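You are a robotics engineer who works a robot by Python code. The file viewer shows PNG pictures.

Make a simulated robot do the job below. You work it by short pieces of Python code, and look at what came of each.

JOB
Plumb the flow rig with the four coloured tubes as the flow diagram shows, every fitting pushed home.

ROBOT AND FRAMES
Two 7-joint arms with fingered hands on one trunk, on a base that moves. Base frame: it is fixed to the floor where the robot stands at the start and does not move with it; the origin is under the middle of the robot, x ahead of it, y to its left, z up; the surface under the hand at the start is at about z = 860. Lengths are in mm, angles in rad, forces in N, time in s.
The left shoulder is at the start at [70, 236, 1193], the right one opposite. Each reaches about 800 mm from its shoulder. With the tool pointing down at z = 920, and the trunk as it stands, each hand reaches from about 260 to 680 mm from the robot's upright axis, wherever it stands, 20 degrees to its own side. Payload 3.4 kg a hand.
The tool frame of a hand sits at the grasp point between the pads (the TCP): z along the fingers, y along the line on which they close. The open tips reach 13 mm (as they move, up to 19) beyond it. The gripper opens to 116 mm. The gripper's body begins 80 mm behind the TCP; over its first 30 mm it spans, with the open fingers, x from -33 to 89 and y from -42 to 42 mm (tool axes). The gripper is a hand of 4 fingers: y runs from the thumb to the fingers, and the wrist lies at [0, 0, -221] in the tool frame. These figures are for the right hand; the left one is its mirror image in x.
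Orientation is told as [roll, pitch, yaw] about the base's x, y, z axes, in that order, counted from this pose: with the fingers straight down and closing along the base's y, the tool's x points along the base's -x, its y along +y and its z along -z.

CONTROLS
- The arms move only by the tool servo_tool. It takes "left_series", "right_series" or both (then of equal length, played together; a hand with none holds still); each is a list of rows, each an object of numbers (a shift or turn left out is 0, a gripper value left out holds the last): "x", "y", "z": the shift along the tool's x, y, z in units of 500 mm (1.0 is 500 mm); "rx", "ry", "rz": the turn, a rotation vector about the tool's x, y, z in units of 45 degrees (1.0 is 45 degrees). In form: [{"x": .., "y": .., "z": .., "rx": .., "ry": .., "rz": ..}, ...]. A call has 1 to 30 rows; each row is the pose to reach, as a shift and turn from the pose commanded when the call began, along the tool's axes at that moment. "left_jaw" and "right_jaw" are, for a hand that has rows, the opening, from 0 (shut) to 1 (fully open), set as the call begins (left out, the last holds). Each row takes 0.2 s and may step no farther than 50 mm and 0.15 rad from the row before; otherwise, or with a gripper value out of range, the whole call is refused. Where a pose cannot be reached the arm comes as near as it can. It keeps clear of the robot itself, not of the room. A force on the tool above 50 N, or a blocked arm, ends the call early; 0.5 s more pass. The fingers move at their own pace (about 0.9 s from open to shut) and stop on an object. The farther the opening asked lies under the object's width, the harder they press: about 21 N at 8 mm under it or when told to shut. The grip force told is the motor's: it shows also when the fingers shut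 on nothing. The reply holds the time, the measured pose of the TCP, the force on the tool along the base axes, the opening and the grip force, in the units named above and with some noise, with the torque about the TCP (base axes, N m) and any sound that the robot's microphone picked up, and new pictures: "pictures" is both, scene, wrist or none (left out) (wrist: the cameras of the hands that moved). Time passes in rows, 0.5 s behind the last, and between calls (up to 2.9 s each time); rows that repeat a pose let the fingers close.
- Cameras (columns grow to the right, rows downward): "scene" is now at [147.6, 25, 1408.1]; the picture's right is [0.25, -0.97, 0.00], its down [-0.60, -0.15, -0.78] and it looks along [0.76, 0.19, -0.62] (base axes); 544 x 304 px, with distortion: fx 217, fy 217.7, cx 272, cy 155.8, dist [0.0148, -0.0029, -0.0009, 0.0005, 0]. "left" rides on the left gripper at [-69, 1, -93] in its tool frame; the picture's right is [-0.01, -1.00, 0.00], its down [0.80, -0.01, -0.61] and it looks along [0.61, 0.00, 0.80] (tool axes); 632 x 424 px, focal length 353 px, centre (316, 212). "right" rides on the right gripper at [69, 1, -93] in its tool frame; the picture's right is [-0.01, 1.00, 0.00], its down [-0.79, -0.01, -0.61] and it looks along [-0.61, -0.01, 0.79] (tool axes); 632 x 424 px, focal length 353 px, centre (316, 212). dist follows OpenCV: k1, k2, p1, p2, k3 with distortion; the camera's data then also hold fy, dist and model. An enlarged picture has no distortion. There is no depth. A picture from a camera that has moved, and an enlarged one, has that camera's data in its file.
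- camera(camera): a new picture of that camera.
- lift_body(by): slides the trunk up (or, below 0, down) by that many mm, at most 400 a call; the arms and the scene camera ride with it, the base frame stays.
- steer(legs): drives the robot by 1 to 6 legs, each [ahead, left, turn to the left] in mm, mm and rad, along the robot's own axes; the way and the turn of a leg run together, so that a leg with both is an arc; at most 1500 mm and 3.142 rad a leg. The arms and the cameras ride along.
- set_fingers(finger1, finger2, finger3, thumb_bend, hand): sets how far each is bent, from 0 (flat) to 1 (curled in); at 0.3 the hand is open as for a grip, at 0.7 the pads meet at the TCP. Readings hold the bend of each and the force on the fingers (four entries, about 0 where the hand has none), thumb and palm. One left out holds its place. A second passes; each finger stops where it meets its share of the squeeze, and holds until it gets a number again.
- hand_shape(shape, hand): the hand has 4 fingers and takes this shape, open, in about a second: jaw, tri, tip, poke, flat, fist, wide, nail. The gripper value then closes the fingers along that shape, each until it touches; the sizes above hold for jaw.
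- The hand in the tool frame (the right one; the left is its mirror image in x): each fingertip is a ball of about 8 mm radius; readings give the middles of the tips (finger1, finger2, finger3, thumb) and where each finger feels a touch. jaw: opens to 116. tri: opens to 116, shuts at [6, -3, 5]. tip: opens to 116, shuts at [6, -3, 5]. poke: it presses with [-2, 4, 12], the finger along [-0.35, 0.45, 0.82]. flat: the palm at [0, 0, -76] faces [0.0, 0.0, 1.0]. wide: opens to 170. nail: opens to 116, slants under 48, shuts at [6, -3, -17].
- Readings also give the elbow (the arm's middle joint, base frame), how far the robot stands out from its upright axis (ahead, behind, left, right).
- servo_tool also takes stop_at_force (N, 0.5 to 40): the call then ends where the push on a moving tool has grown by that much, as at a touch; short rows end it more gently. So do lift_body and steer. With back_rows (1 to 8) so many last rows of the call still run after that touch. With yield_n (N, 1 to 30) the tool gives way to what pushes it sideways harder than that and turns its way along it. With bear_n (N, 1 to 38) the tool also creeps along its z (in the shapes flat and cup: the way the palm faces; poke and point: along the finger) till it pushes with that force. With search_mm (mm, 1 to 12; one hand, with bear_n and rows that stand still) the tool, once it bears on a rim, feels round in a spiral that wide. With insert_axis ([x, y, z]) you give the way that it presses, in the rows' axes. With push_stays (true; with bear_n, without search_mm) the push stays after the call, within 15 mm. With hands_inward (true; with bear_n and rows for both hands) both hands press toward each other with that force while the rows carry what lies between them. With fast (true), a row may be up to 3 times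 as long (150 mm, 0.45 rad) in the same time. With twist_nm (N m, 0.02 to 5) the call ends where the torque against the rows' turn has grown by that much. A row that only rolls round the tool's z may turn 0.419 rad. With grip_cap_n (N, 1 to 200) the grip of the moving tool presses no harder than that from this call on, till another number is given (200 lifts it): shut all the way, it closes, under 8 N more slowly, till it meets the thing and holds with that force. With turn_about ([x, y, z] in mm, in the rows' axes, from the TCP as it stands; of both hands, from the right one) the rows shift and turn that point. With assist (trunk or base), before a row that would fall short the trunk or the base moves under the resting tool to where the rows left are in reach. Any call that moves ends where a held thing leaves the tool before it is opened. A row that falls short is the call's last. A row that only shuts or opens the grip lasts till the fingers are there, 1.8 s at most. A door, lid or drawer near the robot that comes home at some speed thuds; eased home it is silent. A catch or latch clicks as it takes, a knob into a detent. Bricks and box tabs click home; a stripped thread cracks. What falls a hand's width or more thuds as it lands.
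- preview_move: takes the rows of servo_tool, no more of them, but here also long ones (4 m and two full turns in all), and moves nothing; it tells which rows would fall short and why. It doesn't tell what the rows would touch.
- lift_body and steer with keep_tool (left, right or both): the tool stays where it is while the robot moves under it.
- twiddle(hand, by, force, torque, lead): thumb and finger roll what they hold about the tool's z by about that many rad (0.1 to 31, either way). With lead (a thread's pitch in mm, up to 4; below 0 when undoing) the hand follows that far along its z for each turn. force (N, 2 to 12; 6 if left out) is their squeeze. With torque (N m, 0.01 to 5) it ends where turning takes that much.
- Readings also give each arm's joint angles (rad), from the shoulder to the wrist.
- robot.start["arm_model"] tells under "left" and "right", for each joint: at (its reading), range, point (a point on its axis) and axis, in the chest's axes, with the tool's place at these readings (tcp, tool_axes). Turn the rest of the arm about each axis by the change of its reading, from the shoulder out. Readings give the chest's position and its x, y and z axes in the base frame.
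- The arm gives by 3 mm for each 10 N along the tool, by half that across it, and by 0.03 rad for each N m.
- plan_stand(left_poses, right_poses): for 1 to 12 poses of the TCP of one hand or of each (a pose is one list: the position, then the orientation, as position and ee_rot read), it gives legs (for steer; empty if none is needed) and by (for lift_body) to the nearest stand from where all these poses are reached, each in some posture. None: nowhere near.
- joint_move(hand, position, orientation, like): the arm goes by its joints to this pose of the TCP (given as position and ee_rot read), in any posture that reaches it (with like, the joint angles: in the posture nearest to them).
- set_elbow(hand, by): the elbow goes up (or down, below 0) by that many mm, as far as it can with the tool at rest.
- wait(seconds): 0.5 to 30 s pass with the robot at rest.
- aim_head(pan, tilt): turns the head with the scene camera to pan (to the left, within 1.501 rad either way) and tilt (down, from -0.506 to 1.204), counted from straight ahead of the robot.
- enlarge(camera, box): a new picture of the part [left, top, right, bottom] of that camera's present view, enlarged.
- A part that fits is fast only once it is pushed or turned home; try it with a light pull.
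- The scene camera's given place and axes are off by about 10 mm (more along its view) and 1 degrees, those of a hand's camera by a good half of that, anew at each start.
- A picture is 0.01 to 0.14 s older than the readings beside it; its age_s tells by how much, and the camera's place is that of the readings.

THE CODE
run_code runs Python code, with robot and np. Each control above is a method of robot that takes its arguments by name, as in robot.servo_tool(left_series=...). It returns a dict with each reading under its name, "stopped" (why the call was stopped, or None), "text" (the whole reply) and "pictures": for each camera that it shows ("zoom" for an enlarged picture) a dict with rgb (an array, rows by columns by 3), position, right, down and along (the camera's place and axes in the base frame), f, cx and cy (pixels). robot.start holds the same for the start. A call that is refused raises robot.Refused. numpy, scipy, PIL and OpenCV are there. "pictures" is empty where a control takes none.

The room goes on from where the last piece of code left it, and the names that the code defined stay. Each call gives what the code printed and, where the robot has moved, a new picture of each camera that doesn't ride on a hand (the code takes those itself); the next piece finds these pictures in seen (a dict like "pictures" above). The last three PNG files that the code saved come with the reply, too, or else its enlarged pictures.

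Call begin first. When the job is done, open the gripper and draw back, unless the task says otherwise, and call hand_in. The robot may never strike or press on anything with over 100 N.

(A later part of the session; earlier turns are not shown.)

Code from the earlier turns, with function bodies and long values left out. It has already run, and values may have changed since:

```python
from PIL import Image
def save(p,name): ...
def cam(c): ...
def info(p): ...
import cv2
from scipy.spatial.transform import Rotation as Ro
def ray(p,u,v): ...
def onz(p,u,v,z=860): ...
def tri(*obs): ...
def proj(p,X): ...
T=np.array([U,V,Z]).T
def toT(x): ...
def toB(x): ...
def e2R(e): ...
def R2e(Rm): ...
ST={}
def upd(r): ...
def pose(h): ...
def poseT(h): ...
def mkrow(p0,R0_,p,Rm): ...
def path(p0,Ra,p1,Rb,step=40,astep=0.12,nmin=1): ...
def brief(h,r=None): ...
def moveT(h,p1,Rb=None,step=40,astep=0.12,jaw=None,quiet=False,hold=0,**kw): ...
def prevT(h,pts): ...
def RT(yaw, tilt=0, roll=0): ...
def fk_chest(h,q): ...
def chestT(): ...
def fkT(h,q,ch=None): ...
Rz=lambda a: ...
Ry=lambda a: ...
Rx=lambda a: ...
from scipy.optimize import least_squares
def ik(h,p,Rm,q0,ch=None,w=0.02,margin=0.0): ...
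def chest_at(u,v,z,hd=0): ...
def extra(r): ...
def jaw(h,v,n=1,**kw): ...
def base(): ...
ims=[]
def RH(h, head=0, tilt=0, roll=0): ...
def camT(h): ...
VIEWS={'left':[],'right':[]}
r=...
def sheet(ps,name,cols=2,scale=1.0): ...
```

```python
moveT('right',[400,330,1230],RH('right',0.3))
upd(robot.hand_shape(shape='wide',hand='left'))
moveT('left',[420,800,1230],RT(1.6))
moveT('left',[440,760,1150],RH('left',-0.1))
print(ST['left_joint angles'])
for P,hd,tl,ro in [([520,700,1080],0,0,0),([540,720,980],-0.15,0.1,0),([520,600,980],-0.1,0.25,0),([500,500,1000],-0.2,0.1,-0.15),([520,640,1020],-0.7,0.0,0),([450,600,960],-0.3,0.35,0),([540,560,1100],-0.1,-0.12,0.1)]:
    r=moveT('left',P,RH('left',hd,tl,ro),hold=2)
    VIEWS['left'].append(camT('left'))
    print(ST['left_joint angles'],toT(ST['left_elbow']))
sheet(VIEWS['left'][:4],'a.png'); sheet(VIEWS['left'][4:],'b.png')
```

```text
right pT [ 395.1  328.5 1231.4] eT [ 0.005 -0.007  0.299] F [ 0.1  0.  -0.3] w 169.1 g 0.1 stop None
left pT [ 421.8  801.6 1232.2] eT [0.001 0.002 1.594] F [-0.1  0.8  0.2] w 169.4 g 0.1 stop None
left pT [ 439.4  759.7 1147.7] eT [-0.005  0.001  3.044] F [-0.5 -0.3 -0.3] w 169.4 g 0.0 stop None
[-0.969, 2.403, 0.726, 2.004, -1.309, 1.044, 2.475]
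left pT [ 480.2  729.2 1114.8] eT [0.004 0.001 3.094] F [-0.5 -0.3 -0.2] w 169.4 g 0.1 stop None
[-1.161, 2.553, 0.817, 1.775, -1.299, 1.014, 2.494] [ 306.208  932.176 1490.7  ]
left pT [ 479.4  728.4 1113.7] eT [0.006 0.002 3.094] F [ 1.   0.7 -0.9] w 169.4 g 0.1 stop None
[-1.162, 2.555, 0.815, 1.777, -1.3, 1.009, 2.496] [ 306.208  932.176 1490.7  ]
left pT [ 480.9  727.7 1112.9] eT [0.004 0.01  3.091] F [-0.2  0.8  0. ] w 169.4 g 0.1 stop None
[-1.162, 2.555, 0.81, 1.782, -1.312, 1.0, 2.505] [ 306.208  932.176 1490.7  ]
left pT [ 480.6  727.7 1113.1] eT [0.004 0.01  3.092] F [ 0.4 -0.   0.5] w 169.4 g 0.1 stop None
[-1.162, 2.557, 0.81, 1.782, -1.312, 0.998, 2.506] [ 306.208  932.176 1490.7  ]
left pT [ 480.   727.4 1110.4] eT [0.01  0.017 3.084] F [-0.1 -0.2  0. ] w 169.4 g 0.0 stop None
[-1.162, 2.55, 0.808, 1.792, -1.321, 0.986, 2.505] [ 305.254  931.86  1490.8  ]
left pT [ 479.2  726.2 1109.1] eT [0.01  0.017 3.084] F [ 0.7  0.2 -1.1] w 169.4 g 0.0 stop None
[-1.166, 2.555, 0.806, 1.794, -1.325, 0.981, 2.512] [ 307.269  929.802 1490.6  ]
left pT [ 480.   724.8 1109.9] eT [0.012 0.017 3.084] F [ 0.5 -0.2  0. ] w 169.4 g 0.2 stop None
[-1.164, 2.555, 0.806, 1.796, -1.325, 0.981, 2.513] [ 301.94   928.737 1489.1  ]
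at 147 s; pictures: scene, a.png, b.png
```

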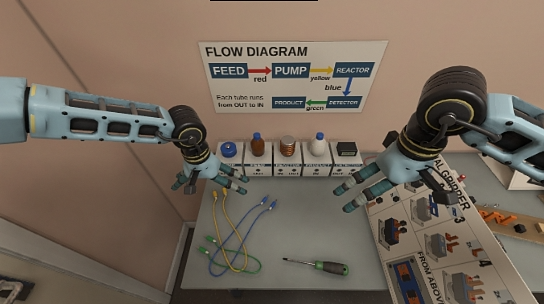

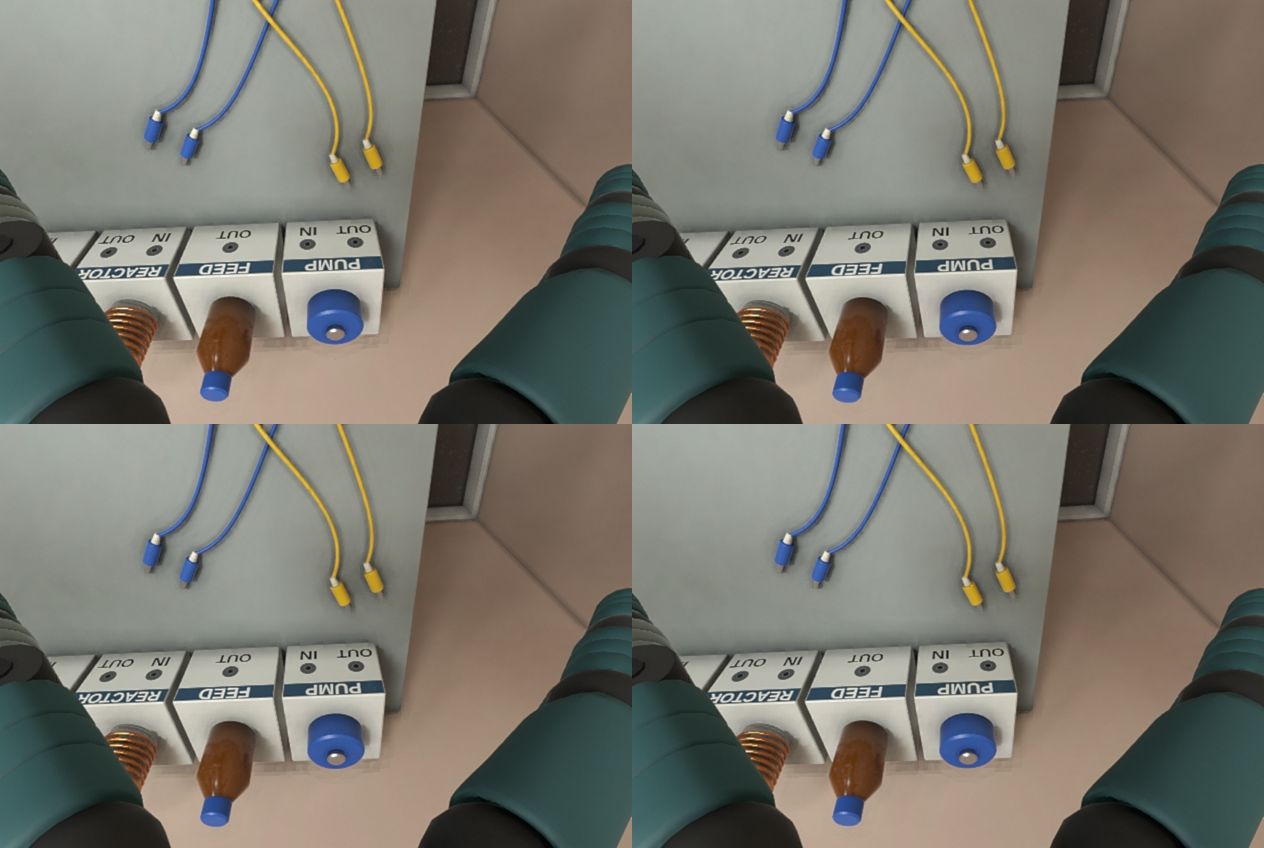

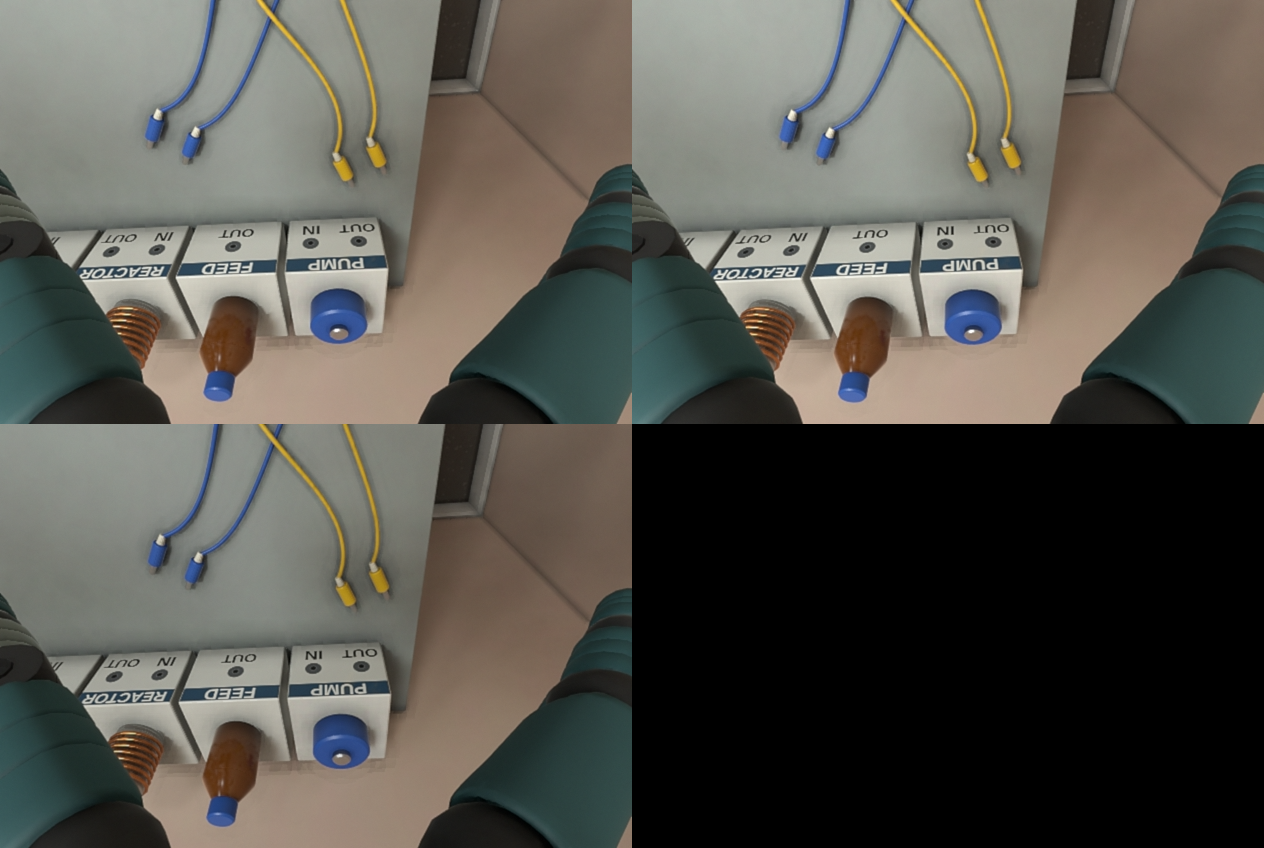

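```python
def moveT(h,p1,Rb=None,step=40,astep=0.12,jaw=None,quiet=False,hold=0,**kw):
    p0,Ra=poseT(h); p1=np.array(p1,float)
    if Rb is None: Rb=Ra
    W=path(p0,Ra,p1,Rb,step,astep)+[(p1,Rb)]*hold
    r=None
    while W:
        ch,W=W[:30],W[30:]
        rows=[mkrow(p0,Ra,p,Rm) for p,Rm in ch]
        a={h+'_series':rows}; a.update(kw)
        if jaw is not None: a[h+'_jaw']=jaw
        r=upd(robot.servo_tool(**a))
        if r['stopped']: break
        p0,Ra=ch[-1]
    p,Rm=poseT(h); e=np.linalg.norm(p-p1); ea=np.linalg.norm(Ro.from_matrix(Rm.T@Rb).as_rotvec())
    r['off']=(e>8 or ea>0.04)
    if not quiet or r['stopped'] or r['off']: brief(h,r)
    if r['off'] and not r['stopped']:
        print('  !! off by',round(e,1),round(ea,3),ST[h+'_joint angles']); extra(r)
    return r
def jmove(h,P,Rm,like=None):
    a=dict(hand=h,position=[float(x) for x in toB(P)],orientation=[float(x) for x in R2e(T@Rm)])
    if like is not None: a['like']=[float(x) for x in like]
    r=upd(robot.joint_move(**a)); brief(h,r); print(ST[h+'_joint angles']); return r
moveT('left',[380,780,1280],RH('left',-0.5))
r=upd(robot.steer(legs=[[0,-100,0]])); base()
q,e,ea,pts=ik('left',np.array([400,700,1280.]),RH('left',-0.5),[1.9,0.6,-1.6,1.8,-1.3,1.5,2.0]); print(q,e,ea,pts[3])
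```

```text
left pT [ 378.6  783.4 1278.5] eT [-0.003  0.014  2.636] F [ 0.  0. -1.] w 169.4 g 0.0 stop None
base [ 11.7 457.5] 0.01 chest z 1411.0
[ 1.933  1.148 -1.662  2.132 -1.319  1.694  2.055] 0.013130783312248045 2.501447579582249e-05 [ 210.637  934.663 1456.957]
at 151 s; pictures: scene
```

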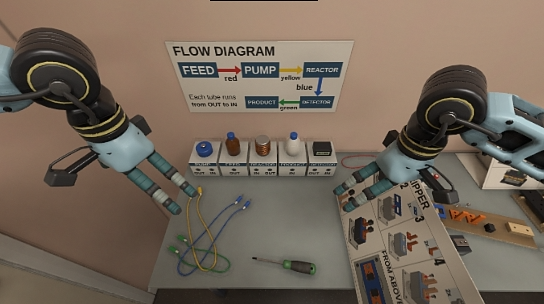

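```python
try:
    jmove('left',[400,700,1280],RH('left',-0.5),like=q)
    VIEWS['left']=VIEWS['left'][:1]
    for P,hd,tl,ro in [([520,700,1080],-0.1,0,0),([540,720,980],-0.2,0.1,0),([520,600,980],-0.2,0.2,0),([500,480,1000],-0.3,0.1,-0.15),([520,640,1020],-0.7,0.0,0),([450,560,960],-0.4,0.3,0),([540,420,1080],-0.2,-0.1,0.1)]:
        r=moveT('left',P,RH('left',hd,tl,ro),hold=2)
        if r['off']: break
        VIEWS['left'].append(camT('left'))
        print(ST['left_joint angles'],toT(ST['left_elbow']))
    sheet(VIEWS['left'][:4],'a.png'); sheet(VIEWS['left'][4:],'b.png')
except robot.Refused as e: print(e)
```

```text
left pT [ 401.1  699.9 1279.3] eT [0.002 0.003 2.644] F [-0.6 -0.2 -0.5] w 169.4 g 0.1 stop None
[1.868, 1.161, -1.592, 2.142, -1.337, 1.712, 2.059]
left pT [ 516.6  699.3 1078.6] eT [ 0.    -0.001  3.038] F [-0.6 -0.3 -0.9] w 169.4 g 0.1 stop None
[1.511, 0.829, -1.822, 1.587, -1.618, 1.274, 2.227] [ 283.561  877.926 1389.8  ]
left pT [540.4 721.  980.4] eT [-0.005  0.094  2.941] F [-0.3 -1.1 -0.2] w 169.4 g 0.1 stop None
[1.314, 0.757, -1.855, 1.365, -1.73, 1.0, 2.049] [ 289.007  864.259 1348.8  ]
left pT [520.5 599.5 979.6] eT [0.001 0.203 2.941] F [ 0.  -0.8  0. ] w 169.4 g 0.1 stop None
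[1.295, 0.59, -1.874, 1.532, -1.986, 0.981, 2.485] [ 308.738  828.168 1342.5  ]
left pT [ 501.6  481.5 1001.9] eT [0.15  0.103 2.844] F [ 1.2 -0.5 -0.1] w 169.4 g 0.1 stop None
[1.283, 0.34, -1.785, 1.388, -1.761, 1.042, 2.356] [ 336.572  758.24  1326.8  ]
left pT [ 520.   639.8 1021.2] eT [0.001 0.002 2.437] F [ 0.  -0.3  1.4] w 169.4 g 0.1 stop None
[1.374, 0.634, -1.819, 1.452, -1.696, 1.189, 1.723] [ 311.947  833.982 1361.1  ]
left pT [450.  557.9 959.6] eT [0.002 0.298 2.745] F [-0.  -0.2  1.4] w 169.4 g 0.0 stop None
[1.208, 0.635, -1.922, 1.808, -2.328, 0.956, 2.651] [ 293.33   837.167 1315.9  ]
left pT [ 539.7  423.7 1078.6] eT [-0.108 -0.097  2.945] F [-0.2 -0.3  0.2] w 169.4 g 0.0 stop None
[1.372, -0.246, -1.653, 0.595, -1.681, 1.532, 2.22] [ 336.747  602.364 1354.1  ]
at 167 s; pictures: scene, a.png, b.png
```

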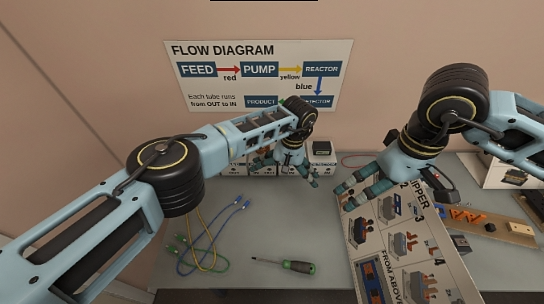

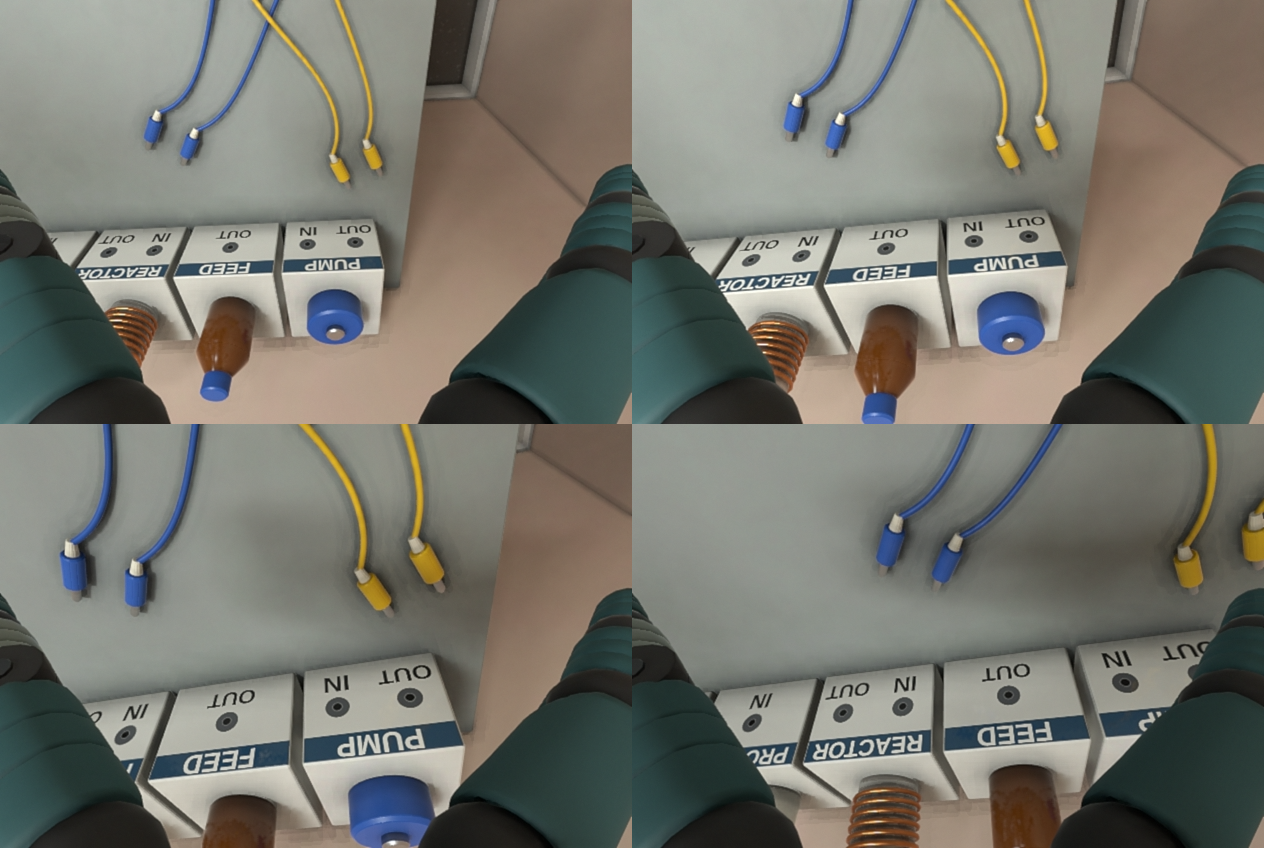

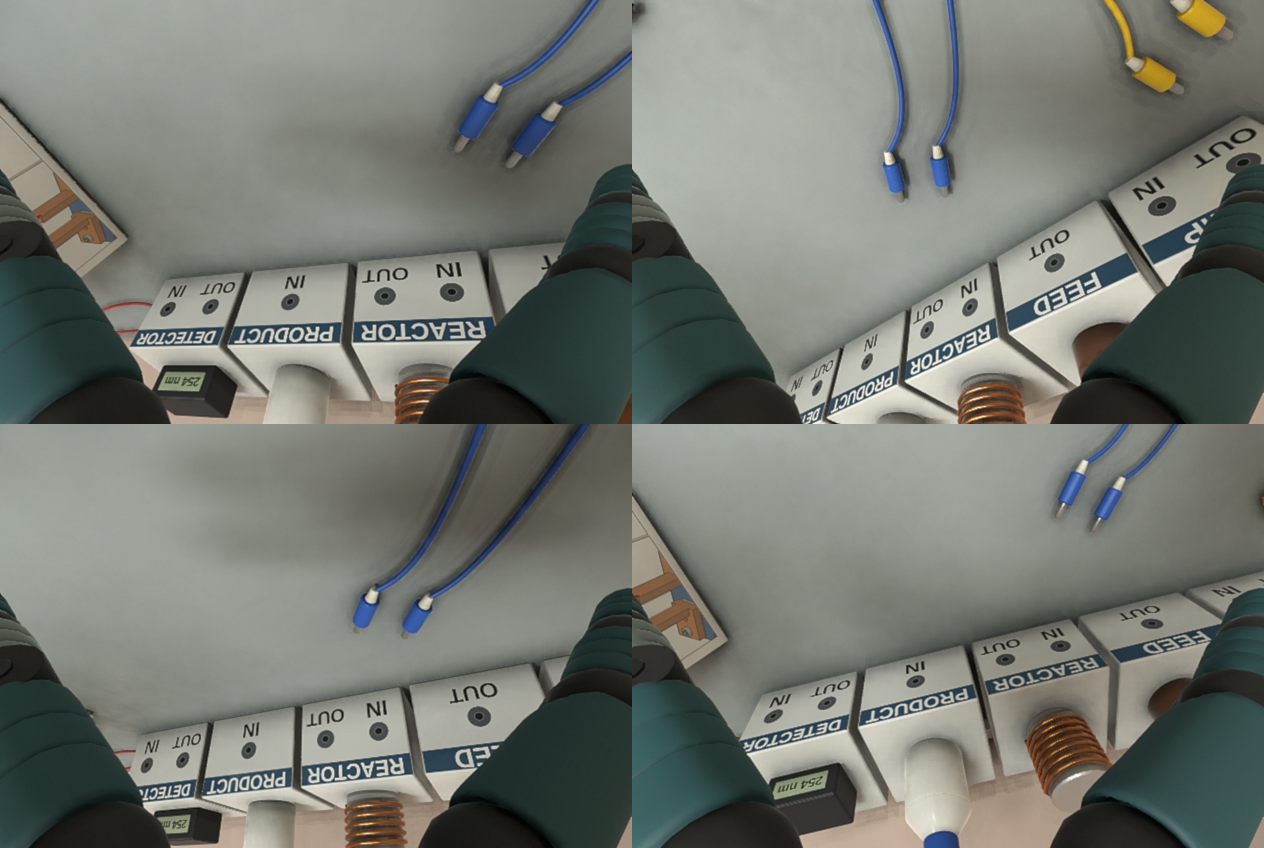

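```python
names=['DET_IN','DET_OUT','PROD_IN','REA_OUT','REA_IN','FEED_OUT','PUMP_IN','PUMP_OUT']
obs0={('right',0):dict(DET_IN=(153,241),DET_OUT=(208,240),PROD_IN=(298,238),REA_OUT=(389,235),REA_IN=(445,234),FEED_OUT=(538,231)),
('right',1):dict(DET_IN=(98,273),DET_OUT=(174,278),PROD_IN=(295,286),REA_OUT=(409,294),REA_IN=(476,297)),
('right',2):dict(PROD_IN=(152,267),REA_OUT=(260,264),REA_IN=(328,262),FEED_OUT=(439,259),PUMP_IN=(551,256)),
('right',3):dict(REA_OUT=(126,317),REA_IN=(195,307),FEED_OUT=(302,292),PUMP_IN=(403,277),PUMP_OUT=(462,269)),
('right',4):dict(PROD_IN=(73,208),REA_OUT=(192,256),REA_IN=(253,281),FEED_OUT=(339,315),PUMP_IN=(411,345),PUMP_OUT=(450,360)),
('right',5):dict(PROD_IN=(107,273),REA_OUT=(205,274),REA_IN=(263,275),FEED_OUT=(356,276),PUMP_IN=(446,278),PUMP_OUT=(500,278)),
('right',6):dict(DET_OUT=(59,195),PROD_IN=(146,206),REA_OUT=(237,216),REA_IN=(293,223),FEED_OUT=(388,234),PUMP_IN=(484,245),PUMP_OUT=(544,252)),
('left',0):dict(REA_OUT=(108,252),REA_IN=(154,250),FEED_OUT=(231,247),PUMP_IN=(307,244),PUMP_OUT=(355,242)),
('left',1):dict(REA_OUT=(119,260),REA_IN=(170,256),FEED_OUT=(254,248),PUMP_IN=(342,241),PUMP_OUT=(396,236)),
('left',2):dict(REA_IN=(125,311),FEED_OUT=(227,297),PUMP_IN=(337,283),PUMP_OUT=(410,273)),
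('left',3):dict(PROD_IN=(120,299),REA_OUT=(211,289),REA_IN=(271,282),FEED_OUT=(376,271),PUMP_IN=(493,259)),
('left',4):dict(DET_IN=(168,309),DET_OUT=(211,306),PROD_IN=(290,302),REA_OUT=(385,296),REA_IN=(452,292)),
('left',5):dict(DET_OUT=(185,387),PROD_IN=(235,361),REA_OUT=(294,329),REA_IN=(337,307),FEED_OUT=(422,262),PUMP_IN=(530,205)),
('left',6):dict(DET_IN=(147,341),DET_OUT=(183,335),PROD_IN=(249,326),REA_OUT=(325,315),REA_IN=(378,307),FEED_OUT=(479,292)),
('left',7):dict(DET_IN=(141,292),DET_OUT=(195,279),PROD_IN=(283,257),REA_OUT=(373,235),REA_IN=(428,222),FEED_OUT=(519,199))}
def darkblob(p,uv,rad=22):
    g=cv2.cvtColor(np.asarray(p['rgb']),cv2.COLOR_RGB2GRAY).astype(np.float32)
    x0,y0=max(0,int(uv[0])-rad),max(0,int(uv[1])-rad)
    w=cv2.resize(g[y0:y0+2*rad+1,x0:x0+2*rad+1],None,fx=4,fy=4,interpolation=cv2.INTER_CUBIC)
    cx,cy=int((uv[0]-x0+.5)*4),int((uv[1]-y0+.5)*4)
    bg=np.percentile(w,75); fg=np.percentile(w[cy-16:cy+16,cx-16:cx+16],60)
    m=(w<(bg+fg)/2).astype(np.uint8)
    m=cv2.morphologyEx(m,cv2.MORPH_CLOSE,np.ones((5,5),np.uint8)); m=cv2.morphologyEx(m,cv2.MORPH_OPEN,np.ones((7,7),np.uint8))
    cs,_=cv2.findContours(m,cv2.RETR_EXTERNAL,cv2.CHAIN_APPROX_NONE)
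    for c in cs:
        if cv2.pointPolygonTest(c,(cx,cy),False)>=0:
            (ex,ey),(a,b),an=cv2.fitEllipse(c)
            return np.array([x0+(ex+.5)/4,y0+(ey+.5)/4]),(a/4,b/4)
    return None,None
OBS=[]
for (h,i),d in obs0.items():
    for n,uv in d.items():
        c,s=darkblob(VIEWS[h][i],uv)
        if c is not None and np.linalg.norm(c-uv)<2.5: OBS.append((h,i,n,c,s))
        else: print('bad',h,i,n,c,s)
def colblob(p,uv,kind,rad=30):
    im=np.asarray(p['rgb']); hsv=cv2.cvtColor(im,cv2.COLOR_RGB2HSV)
    H,S_,V_=[hsv[...,k].astype(int) for k in range(3)]
    m={'blue':(H>100)&(H<125)&(S_>100),'yellow':(H>15)&(H<32)&(S_>130),'green':(H>45)&(H<85)&(S_>90),'red':((H<6)|(H>172))&(S_>140)}[kind].astype(np.uint8)
    return m
def corr(p,d):
    Rc=np.array([p['right'],p['down'],p['along']]).T
    Uu,_,Vt=np.linalg.svd(Rc); Rc=Uu@Vt
    q=dict(p); Rn=Rc@Ro.from_rotvec(d[3:6]).as_matrix()
    q['position']=np.array(p['position'])+Rc@d[:3]; q['right'],q['down'],q['along']=Rn.T
    return q
P0={n:toT(tri(*[(VIEWS[h][i],*c) for h,i,m,c,s in OBS if m==n])[0]) for n in names}
print(P0)
keys=sorted(obs0)
def resid(x):
    D={'left':x[:6],'right':x[6:12]}; P=x[12:36].reshape(8,3); E=x[36:].reshape(-1,6)
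    C={k:corr(corr(VIEWS[k[0]][k[1]],D[k[0]]),E[j]) for j,k in enumerate(keys)}
    r=[(proj(C[(h,i)],toB(P[names.index(n)]))-c)/0.3 for h,i,n,c,s in OBS]
    return np.r_[np.concatenate(r),(E/[.5,.5,.5,.002,.002,.002]).ravel(),x[:12]/np.tile([4,4,4,.008,.008,.008],2)]
x0=np.r_[np.zeros(12),np.array([P0[n] for n in names]).ravel(),np.zeros(6*len(keys))]
s=least_squares(resid,x0,x_scale='jac')
x=s.x; cov=np.linalg.inv(s.jac.T@s.jac); sd=np.sqrt(np.diag(cov))
print('rms px',np.sqrt(np.mean(s.fun[:2*len(OBS)]**2))*0.3,'cost',2*s.cost,len(s.fun)-len(x))
print('left',x[:6],sd[:6]);print('right',x[6:12],sd[6:12])
print(x[12:36].reshape(8,3)); print(sd[12:15]); print(x[36:].reshape(-1,6))
```

```text
{'DET_IN': array([694.927, 234.376, 907.299]), 'DET_OUT': array([694.135, 289.45 , 906.644]), 'PROD_IN': array([692.311, 380.928, 905.691]), 'REA_OUT': array([690.552, 472.375, 905.503]), 'REA_IN': array([689.23 , 528.078, 905.49 ]), 'FEED_OUT': array([686.185, 619.286, 906.129]), 'PUMP_IN': array([680.518, 709.709, 908.706]), 'PUMP_OUT': array([678.624, 764.738, 909.327])}
rms px 0.07332237262953731 cost 45.18523523577355 140
left [ 2.485 -2.276 -6.426  0.001  0.004 -0.003] [1.024 1.382 1.187 0.003 0.002 0.002]
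right [ 0.183  2.245  3.305 -0.003 -0.002  0.004] [1.041 1.434 1.155 0.004 0.002 0.002]
[[697.02  235.51  906.629]
 [696.003 290.954 906.312]
 [693.961 382.459 905.974]
 [691.938 474.061 905.711]
 [690.619 529.907 905.642]
 [688.388 621.618 905.598]
 [686.078 713.224 905.612]
 [684.593 768.951 905.745]]
[1.283 1.271 1.474]
[[ 0.233 -0.084 -0.33   0.     0.    -0.001]
 [ 0.162 -0.044 -0.136  0.     0.001 -0.   ]
 [-0.22   0.074 -0.075 -0.    -0.001 -0.   ]
 [-0.212  0.431  0.091 -0.002 -0.    -0.   ]
 [-0.016  0.097  0.586  0.     0.001 -0.001]
 [-0.4   -0.299 -0.328  0.    -0.003  0.   ]
 [ 0.535  0.02  -0.264 -0.     0.003  0.   ]
 [-0.043 -0.232  0.355  0.002 -0.     0.   ]
 [ 0.194 -0.038 -0.061  0.     0.001 -0.   ]
 [ 0.163  0.042 -0.565 -0.001  0.     0.   ]
 [-0.445  0.041  0.102 -0.    -0.002  0.001]
 [ 0.06   0.085  0.76   0.     0.001  0.   ]
 [-0.244  0.062 -0.989 -0.001 -0.001 -0.001]
 [ 0.041 -0.266  0.012  0.001  0.     0.   ]
 [ 0.234  0.109  0.793 -0.     0.001  0.   ]]
at 167 s; pictures: none, as the robot has not moved
```

```python
CAL={'left':x[:6].copy(),'right':x[6:12].copy()}
PORT={n:x[12:36].reshape(8,3)[k].copy() for k,n in enumerate(names)}
HD=0.0233
def cT(p,h):
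    q=corr(p,CAL[h])
    for k in('position','right','down','along'): q[k]=T.T@q[k]
    return q
def shot(h): return cT(robot.camera(camera=h)['pictures'][h],h)
def zoom(h,box): return cT(robot.enlarge(camera=h,box=[int(b) for b in box])['pictures']['zoom'],h)
def zoomat(h,X,half=60,p=None):
    p=p or shot(h); c=proj(p,X); hw=half*632/424
    c=np.clip(c,[hw,half],[632-hw,424-half])
    return zoom(h,[c[0]-hw,c[1]-half,c[0]+hw,c[1]+half])
moveT('left',[560,570,960],RH('left',-0.6,-0.35),hold=2)
A=shot('left'); Az=zoomat('left',[558,568,867],70,A)
save(A,'a.png'); save(Az,'b.png')
moveT('left',[420,660,1020],RH('left',-0.2,-0.45),hold=2)
B=shot('left'); save(B,'c.png')
```

```text
left pT [ 549.7  484.1 1029.4] eT [-0.068 -0.212  2.784] F [-1.   0.5  0. ] w 169.4 g 0.1 stop None
  !! off by 110.9 0.27 [1.258, -0.356, -1.593, 0.15, -1.738, 1.513, 1.731]
left pT [ 418.   661.4 1021.7] eT [ 0.002 -0.444  2.938] F [-0.1 -0.6 -0.2] w 169.4 g 0.0 stop None
at 171 s; pictures: scene, a.png, b.png, c.png
```

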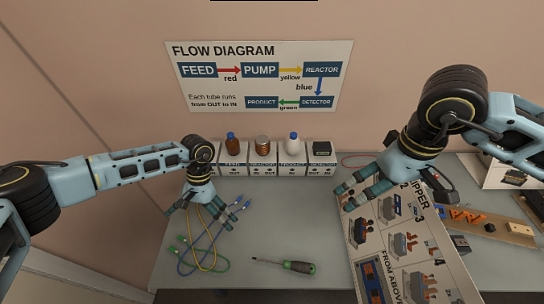

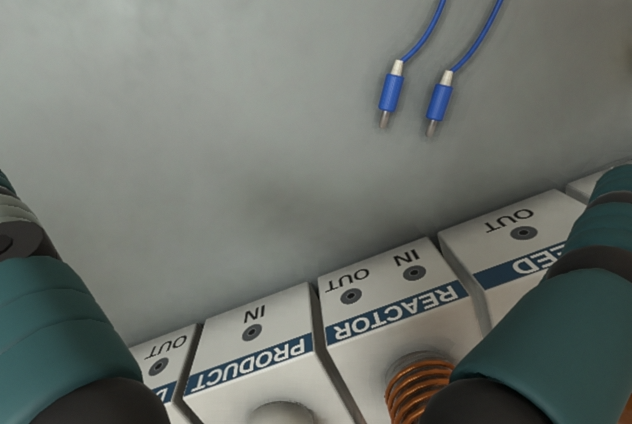

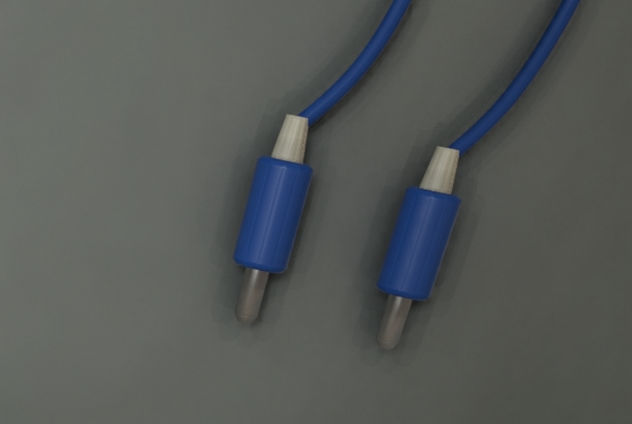

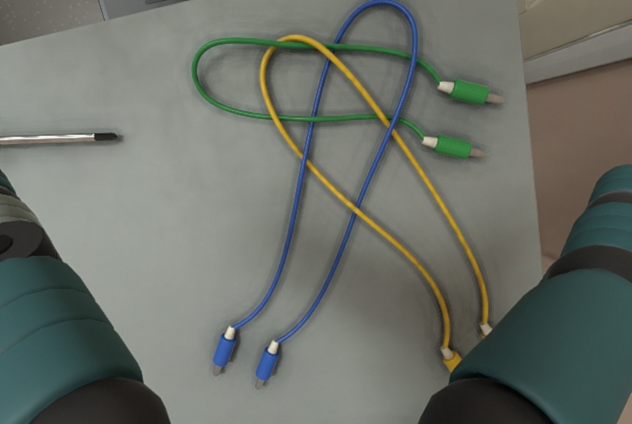

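```python
for pts in ([(245,324),(258,267),(286,162),(297,116),(233,262),(284,273),(239,300),(262,304)],[(385,349),(401,295),(436,192),(448,148),(378,288),(426,299)]):
    X=np.array([onz(Az,*q,867) for q in pts]); print(X[:4],np.linalg.norm(np.diff(X,axis=0),axis=1))
Bz=zoom('left',[220,0,460,160]); save(Bz,'a.png')
Bz2=zoom('left',[260,90,440,230]); save(Bz2,'b.png')
def tubelen(p,pts,z=862):
    X=np.array([onz(p,*q,z) for q in pts]); return np.linalg.norm(np.diff(X,axis=0),axis=1).sum(),X
print('blue',tubelen(B,[(232,327),(262,305),(285,255),(303,165),(318,90),(335,40),(355,10),(380,2),(405,12),(415,45),(403,100),(380,160),(355,215),(325,290),(300,325),(275,343)])[0])
print('yellow',tubelen(B,[(445,348),(445,310),(425,275),(355,212),(305,160),(275,120),(263,75),(272,47),(295,38),(330,55),(390,125),(430,185),(470,250),(485,295),(486,324)])[0])
print('green',tubelen(B,[(438,83),(415,57),(330,47),(240,40),(210,45),(195,68),(205,95),(240,113),(315,119),(385,118),(410,125),(423,138)])[0])
print('left edge',onz(B,520,20),onz(B,540,260), 'front',onz(B,0,45),onz(B,185,0))
```

```text
[[577.92  543.211 867.   ]
 [565.227 550.304 867.   ]
 [543.581 563.542 867.   ]
 [534.496 568.74  867.   ]] [14.539 25.374 10.467 36.354 13.704 12.95   6.196]
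[[597.991 576.444 867.   ]
 [585.66  583.521 867.   ]
 [563.903 597.317 867.   ]
 [554.833 602.204 867.   ]] [14.218 25.763 10.302 36.004 13.497]
blue 612.8514993748198
yellow 615.5329720352785
green 394.0879500621457
left edge [338.179 832.752 860.   ] [527.992 835.94  860.   ] front [283.279 452.414 860.   ] [279.433 594.466 860.   ]
at 171 s; pictures: a.png, b.png
```

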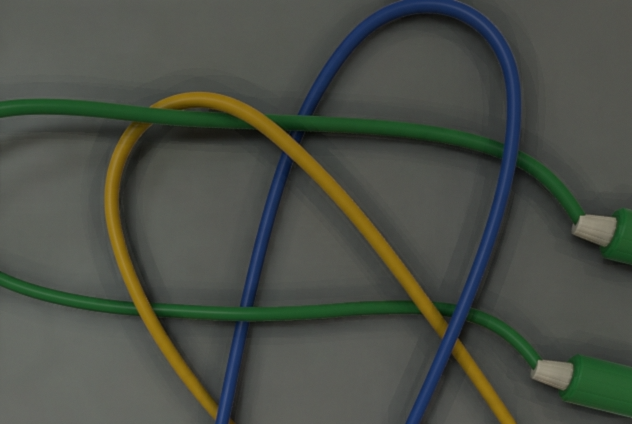

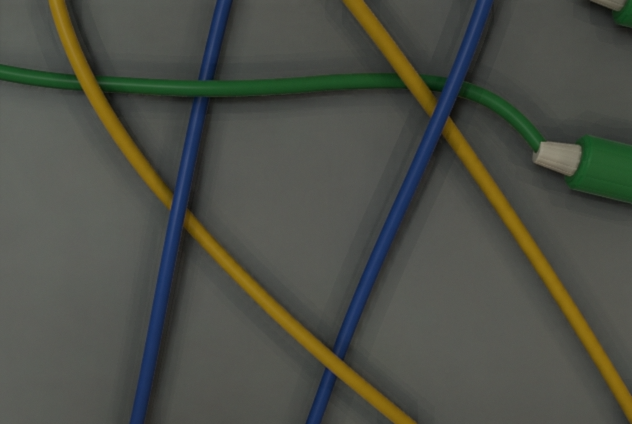

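```python
Xc=onz(B,330,80,863); print(Xc)
moveT('left',[345,720,915],RH('left',-0.3,0.0),hold=2)
C=shot('left'); save(C,'a.png')
Cz=zoomat('left',onz(B,305,50,863),45,C); save(Cz,'b.png')
Cz2=zoomat('left',onz(B,340,140,863),50,C); save(Cz2,'c.png')
```

```text
[353.569 687.545 863.   ]
left pT [345.  719.5 914.2] eT [-0.001 -0.006  2.845] F [0.5 0.8 0.2] w 169.4 g 0.1 stop None
at 173 s; pictures: scene, a.png, b.png, c.png
```

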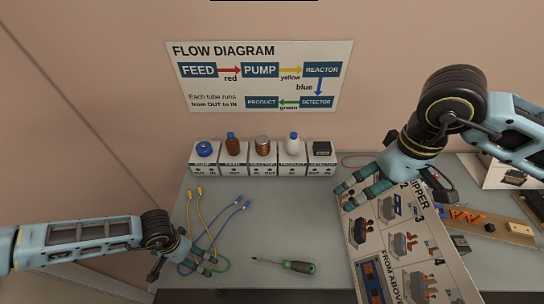

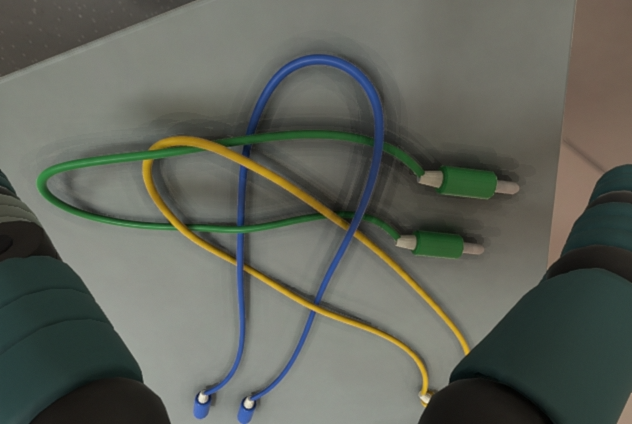

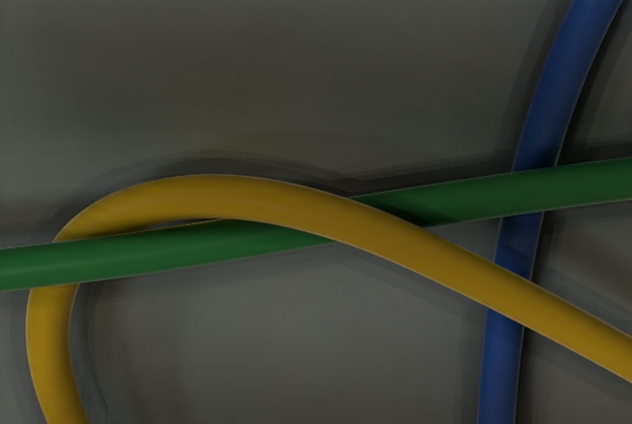

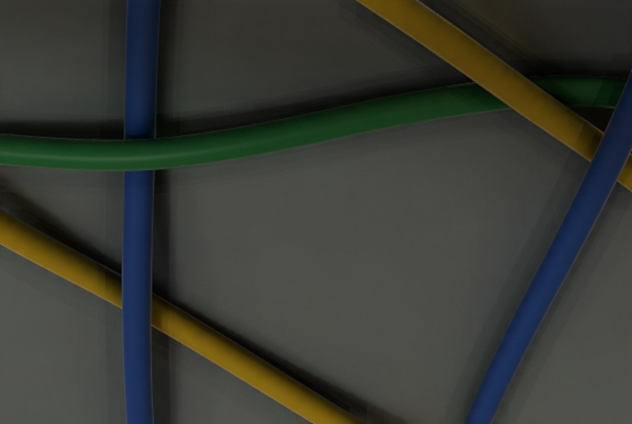

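```python
moveT('left',[520,740,1000],RH('left',-0.05,0.0))
upd(robot.hand_shape(shape='jaw',hand='left'))
jaw('left',0.3,n=3); print(ST['left_bend'],ST['left_fingertips'])
r=upd(robot.set_fingers(finger1=0.2,thumb_bend=0.2,hand='left')); print(ST['left_bend'],ST['left_fingertips'],ST['left_gripper_width'])
r=upd(robot.set_fingers(finger2=0.65,finger3=0.65,hand='left')); print(ST['left_bend'],ST['left_fingertips'],ST['left_gripper_width'])
A=shot('left'); save(A,'a.png')
r=upd(robot.set_fingers(finger2=0.8,finger3=0.8,hand='left')); print(ST['left_bend'],ST['left_fingertips'],ST['left_gripper_width'],ST['left_finger forces'],ST['left_grasp_force'])
A=shot('left'); save(A,'b.png')
r=upd(robot.set_fingers(finger2=0.58,finger3=0.58,hand='left')); print(ST['left_bend'],ST['left_fingertips'],ST['left_gripper_width'])
A=shot('left'); save(A,'c.png')
```

```text
left pT [ 518.7  736.6 1001.9] eT [0.002 0.001 3.084] F [-0.5  1.  -0.5] w 169.4 g 0.0 stop None
left pT [ 518.5  736.9 1002.1] eT [0.001 0.005 3.082] F [-0.2  0.6 -0.3] w 34.3 g 0.0 stop None
[0.59, 0.59, 0.59, 0.58] [[-18.8, 24.3, 5.3], [18.8, 23.5, 4.9], [19.5, -24.5, 5.5], [-18.6, -25.0, 3.9]]
[0.36, 0.58, 0.58, 0.25] [[-18.7, 58.3, 3.2], [19.4, 25.3, 5.4], [19.5, -24.5, 5.5], [-19.7, -72.9, 0.4]] 116.8
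[0.21, 0.65, 0.65, 0.2] [[-18.9, 74.1, 1.5], [19.1, 14.6, 5.3], [18.6, -15.4, 5.3], [-18.6, -74.9, 0.7]] 134.8
[0.2, 0.72, 0.72, 0.2] [[-18.5, 75.5, 0.0], [18.5, 5.4, 1.8], [19.3, -6.3, 1.9], [-18.6, -74.9, 0.7]] 135.7 [0.0, 0.0, 0.1, 0.0, 0.0, 0.0] 0.0
[0.2, 0.58, 0.58, 0.2] [[-18.5, 75.5, 0.0], [19.4, 25.8, 4.5], [18.7, -26.9, 4.9], [-18.6, -74.9, 0.7]] 135.7
at 182 s; pictures: scene, a.png, b.png, c.png
```

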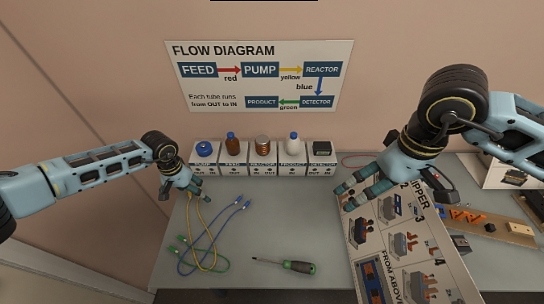

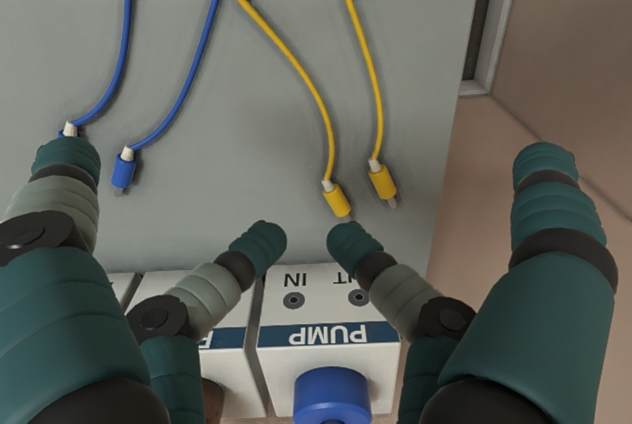

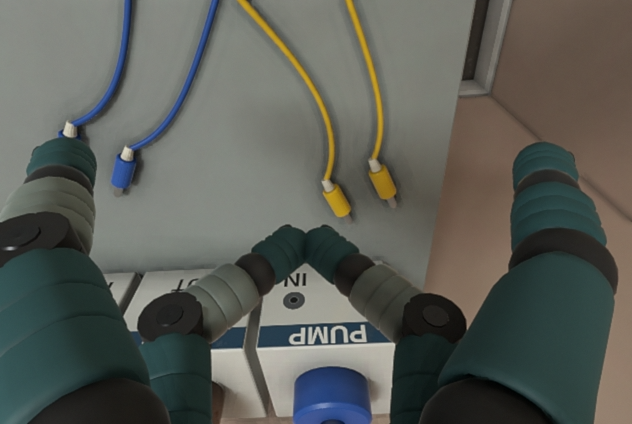

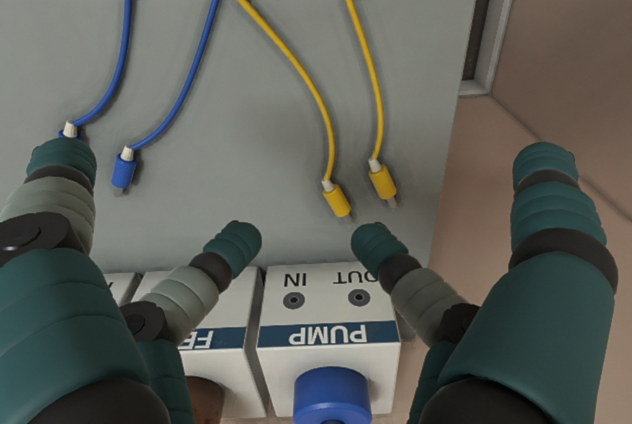

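```python
from scipy.optimize import minimize
BL,BR_,PINL,COLL=25.0,6.6,14.0,10.0
def cylpts(c,a,s0,s1,r0,r1=None,n=20):
    r1=r0 if r1 is None else r1
    e1=np.cross(a,[0,0,1.]); 
    if np.linalg.norm(e1)<1e-3: e1=np.array([1.,0,0])
    e1/=np.linalg.norm(e1); e2=np.cross(a,e1); t=np.linspace(0,2*np.pi,n,endpoint=False)
    ring=np.outer(np.cos(t),e1)+np.outer(np.sin(t),e2)
    return np.vstack([c+a*s0+ring*r0,c+a*s1+ring*r1])
def projN(p,X):
    d=X-p['position']; z=d@p['along']
    return np.c_[p['cx']+p['f']*(d@p['right'])/z,p['cy']+p['f']*(d@p['down'])/z]
def hull(p,X): return cv2.convexHull(projN(p,X).astype(np.float32))[:,0]
def axis(hd,pit=0): return np.array([np.cos(hd)*np.cos(pit),np.sin(hd)*np.cos(pit),np.sin(pit)])
def plugmodel(c,a):
    return dict(barrel=np.vstack([cylpts(c,a,-BL/2+.7,BL/2-.7,BR_),cylpts(c,a,-BL/2,BL/2,BR_-.7)]),
      pin=np.vstack([cylpts(c,a,BL/2,BL/2+PINL-3,3),cylpts(c,a,BL/2+PINL-1,BL/2+PINL,2.2,0.3)]),collar=cylpts(c,a,-BL/2,-BL/2-COLL,4.2,2.8))
def overlay(p,items,scale=1,pts=()):
    im=cv2.resize(np.asarray(p['rgb']),None,fx=scale,fy=scale,interpolation=cv2.INTER_CUBIC).copy()
    for c,a in items:
        for k,X in plugmodel(c,a).items():
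            cv2.polylines(im,[(((hull(p,X))*scale-0.5)*16).astype(np.int32)],True,(255,0,255),1,cv2.LINE_AA,4)
    for X in pts:
        q=(proj(p,X)*scale-0.5); cv2.drawMarker(im,(int(round(q[0])),int(round(q[1]))),(0,255,255),cv2.MARKER_CROSS,9,1)
    return im
def cmask(p,kind):
    hsv=cv2.cvtColor(np.asarray(p['rgb']),cv2.COLOR_RGB2HSV); H,S_,V_=[hsv[...,k].astype(int) for k in range(3)]
    return {'blue':(H>102)&(H<125)&(S_>95),'yellow':(H>15)&(H<32)&(S_>120),'green':(H>48)&(H<80)&(S_>90),'red':((H<6)|(H>172))&(S_>130)}[kind].astype(np.float32)
def fill(shape,poly,ss=3):
    m=np.zeros((shape[0]*ss,shape[1]*ss),np.uint8); cv2.fillConvexPoly(m,((poly*ss-0.5)*16).astype(np.int32),255,cv2.LINE_8,4)
    return cv2.resize(m,(shape[1],shape[0]),interpolation=cv2.INTER_AREA).astype(np.float32)/255
def fitplug(ps,kind,c0,hd0,z=None):
    z=ZT+BR_ if z is None else z
    data=[]
    for p in ps:
        m=cmask(p,kind); hh=hull(p,plugmodel(np.array([c0[0],c0[1],z]),axis(hd0))['barrel'])
        s=np.ptp(hh,axis=0).max()*0.6
        x0,y0=np.maximum(hh.min(0)-s,0).astype(int); x1,y1=(hh.max(0)+s).astype(int)
        data.append((p,m[y0:y1,x0:x1],np.array([x0,y0])))
    def f(v):
        c=np.array([v[0],v[1],z]); t=0
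        for p,m,o in data:
            F=fill(m.shape,hull(p,plugmodel(c,axis(v[2]/20))['barrel'])-o)
            t+=-(F*(2*m-1)).sum()/max(F.sum(),1)
        return t/len(data)
    v0=np.array([c0[0],c0[1],hd0*20])
    for st in (3,1):
        s=minimize(f,v0,method='Nelder-Mead',options=dict(initial_simplex=np.vstack([v0,v0+st*np.eye(3)]),xatol=.03,fatol=1e-4)); v0=s.x
    return np.array([v0[0],v0[1],z]),v0[2]/20,round(-s.fun,3)
ZT=860.5
c0=onz(A,382,182,867); print(c0)
Az=zoomat('left',c0,50,A)
c,hd,sc=fitplug([Az],'yellow',c0,0.1); print(c,hd,sc)
c1,hd1,sc=fitplug([Az],'yellow',onz(A,336,201,867),0.2); print(c1,hd1,sc)
Image.fromarray(overlay(Az,[(c,axis(hd)),(c1,axis(hd1))],pts=[])).save('a.png')
Y2=(c,hd);Y1=(c1,hd1)
jaw('left',0.2,n=4)
moveT('left',[590,670,900],RH('left',-0.05))
r=moveT('left',[590,670,880],step=10,stop_at_force=3)
r=moveT('left',[590,670,866],step=1,stop_at_force=2.5); print(ST['left_fingertips'],ST['left_finger forces'])
r=upd(robot.wait(seconds=1)); brief('left')
A=shot('left'); save(A,'b.png')
moveT('left',[590,670,910])
```

```text
[596.417 788.047 867.   ]
[596.857 789.181 867.1  ] 0.39814161224000333 0.83
[613.023 753.96  867.1  ] 0.3380978622795386 0.845
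left pT [ 518.5  736.9 1002.1] eT [0.001 0.005 3.082] F [0.4 0.1 0. ] w 23.1 g 0.0 stop None
left pT [587.5 677.1 904.6] eT [-0.005 -0.002  3.1  ] F [ 0.8  0.1 -0.6] w 23.2 g 0.0 stop None
  !! off by 8.8 0.01 [1.061, 0.098, -1.602, 0.262, -1.635, 1.059, 1.71]
left pT [587.9 673.7 901.3] eT [-0.007 -0.001  3.1  ] F [-1.3 -0.7  0.6] w 23.2 g 0.1 stop None
  !! off by 21.7 0.002 [1.054, 0.075, -1.599, 0.225, -1.634, 1.052, 1.695]
left pT [584.1 674.1 893.8] eT [-0.006  0.006  3.1  ] F [ 0.  -0.1  0. ] w 23.2 g 0.1 stop None
  !! off by 28.7 0.007 [1.023, 0.093, -1.477, 0.26, -1.768, 1.047, 1.716]
[[-18.5, 18.6, 5.1], [18.5, 20.1, 4.7], [18.8, -19.0, 4.7], [-18.9, -19.6, 4.9]] [0.0, 0.1, 0.1, 0.0, 0.1, 0.1]
left pT [584.1 674.1 893.8] eT [-0.006  0.006  3.1  ] F [-0.8 -0.1  0.4] w 23.2 g 0.0 stop None
left pT [590.7 669.8 911. ] eT [-0.006  0.006  3.1  ] F [-0.7  0.7  1.1] w 23.2 g 0.2 stop None
at 192 s; pictures: scene, a.png, b.png
```

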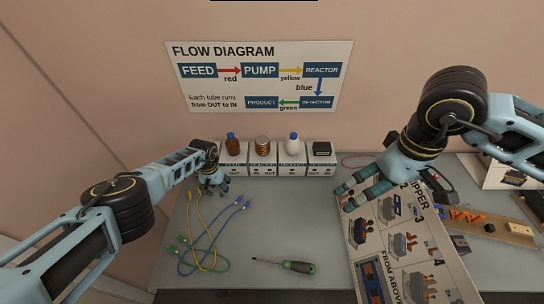

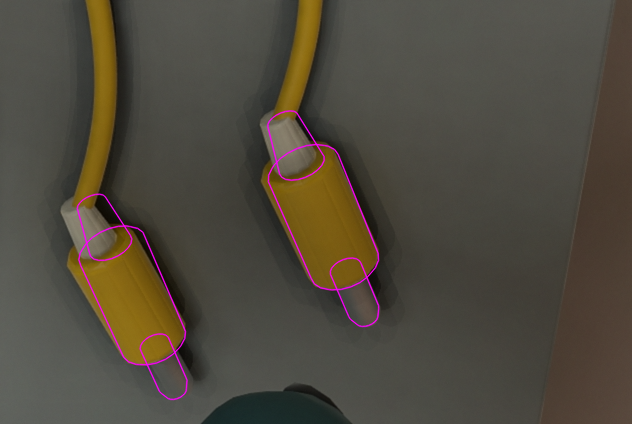

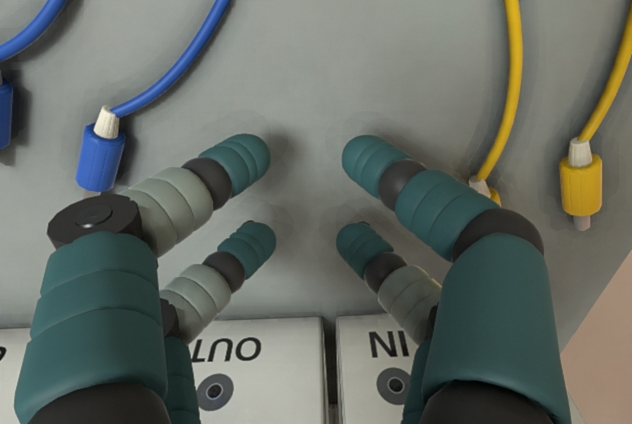

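```python
def wmask(p):
    hsv=cv2.cvtColor(np.asarray(p['rgb']),cv2.COLOR_RGB2HSV); return hsv
def render(p,c,a,shape,o):
    M=plugmodel(c,a); Fb=fill(shape,hull(p,M['barrel'])-o)
    va=(c-p['position'])@a
    if va>BL/2: Fb=Fb*(1-fill(shape,hull(p,M['collar'])-o))
    elif va<-BL/2: Fb=Fb*(1-fill(shape,hull(p,M['pin'])-o))
    return Fb
def fitplug(ps,kind,c0,hd0,z=None,free=False):
    global BR_,BL
    data=[]
    for p in ps:
        m=cmask(p,kind); hh=hull(p,plugmodel(np.array([c0[0],c0[1],ZT+BR_]),axis(hd0))['barrel'])
        s=np.ptp(hh,axis=0).max()*0.5
        x0,y0=np.maximum(hh.min(0)-s,0).astype(int); x1,y1=(hh.max(0)+s).astype(int)
        data.append((p,m[y0:y1,x0:x1],np.array([x0,y0])))
    def f(v,rep=False):
        global BR_,BL
        if free: BR_,BL=v[3],v[4]
        c=np.array([v[0],v[1],ZT+BR_ if z is None else z]); t=0
        for p,m,o in data:
            F=render(p,c,axis(v[2]/20),m.shape,o)
            t+=-(F*(2*m-1)).sum()/(max(F.sum(),1) if rep else max(m.sum(),1))
        return t/len(data)
    v0=np.array([c0[0],c0[1],hd0*20]+([BR_,BL] if free else []))
    for st in (3,1):
        s=minimize(f,v0,method='Nelder-Mead',options=dict(initial_simplex=np.vstack([v0,v0+st*np.eye(len(v0))]),xatol=.03,fatol=1e-4)); v0=s.x
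    return np.array([v0[0],v0[1],ZT+BR_ if z is None else z]),v0[2]/20,round(-f(v0,True),3)
c,hd,sc=fitplug([Az],'yellow',Y2[0],0.3,free=True); print(c,hd,sc,BR_,BL)
c1,hd1,sc=fitplug([Az],'yellow',Y1[0],0.3,free=True); print(c1,hd1,sc,BR_,BL)
Image.fromarray(overlay(Az,[(c,axis(hd)),(c1,axis(hd1))],pts=[])).save('a.png')
moveT('left',[500,680,1120]); moveT('right',[400,300,1380],RH('right',0.3))
r=upd(robot.steer(legs=[[55,130,-0.01]])); base()
r=upd(robot.lift_body(by=-140)); base(); brief('left'); brief('right')
```

```text
[595.679 788.453 867.646] 0.4346188693101295 0.969 7.145597943765653 25.60990066699586
[611.408 753.221 867.896] 0.4364269245884461 0.939 7.396047625867314 25.29420170567502
left pT [ 495.1  681.2 1121.7] eT [-0.003  0.005  3.099] F [ 0.3 -0.2  0.4] w 23.2 g 0.1 stop None
right pT [ 401.2  302.  1381.7] eT [-0.005 -0.001  0.299] F [-0.1  0.9 -0.5] w 169.1 g 0.1 stop None
base [ 68.5 588.5] 0.0 chest z 1411.4
base [ 68.5 588.5] 0.0 chest z 1270.7
left pT [552.2 806.8 982.4] eT [-0.002  0.004  3.091] F [-0.5  0.6 -0.7] w 23.2 g 0.0 stop None
right pT [ 452.2  428.7 1241.5] eT [-0.003 -0.002  0.293] F [ 0.8 -0.2 -0.5] w 169.1 g 0.1 stop None
at 202 s; pictures: scene, a.png
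```

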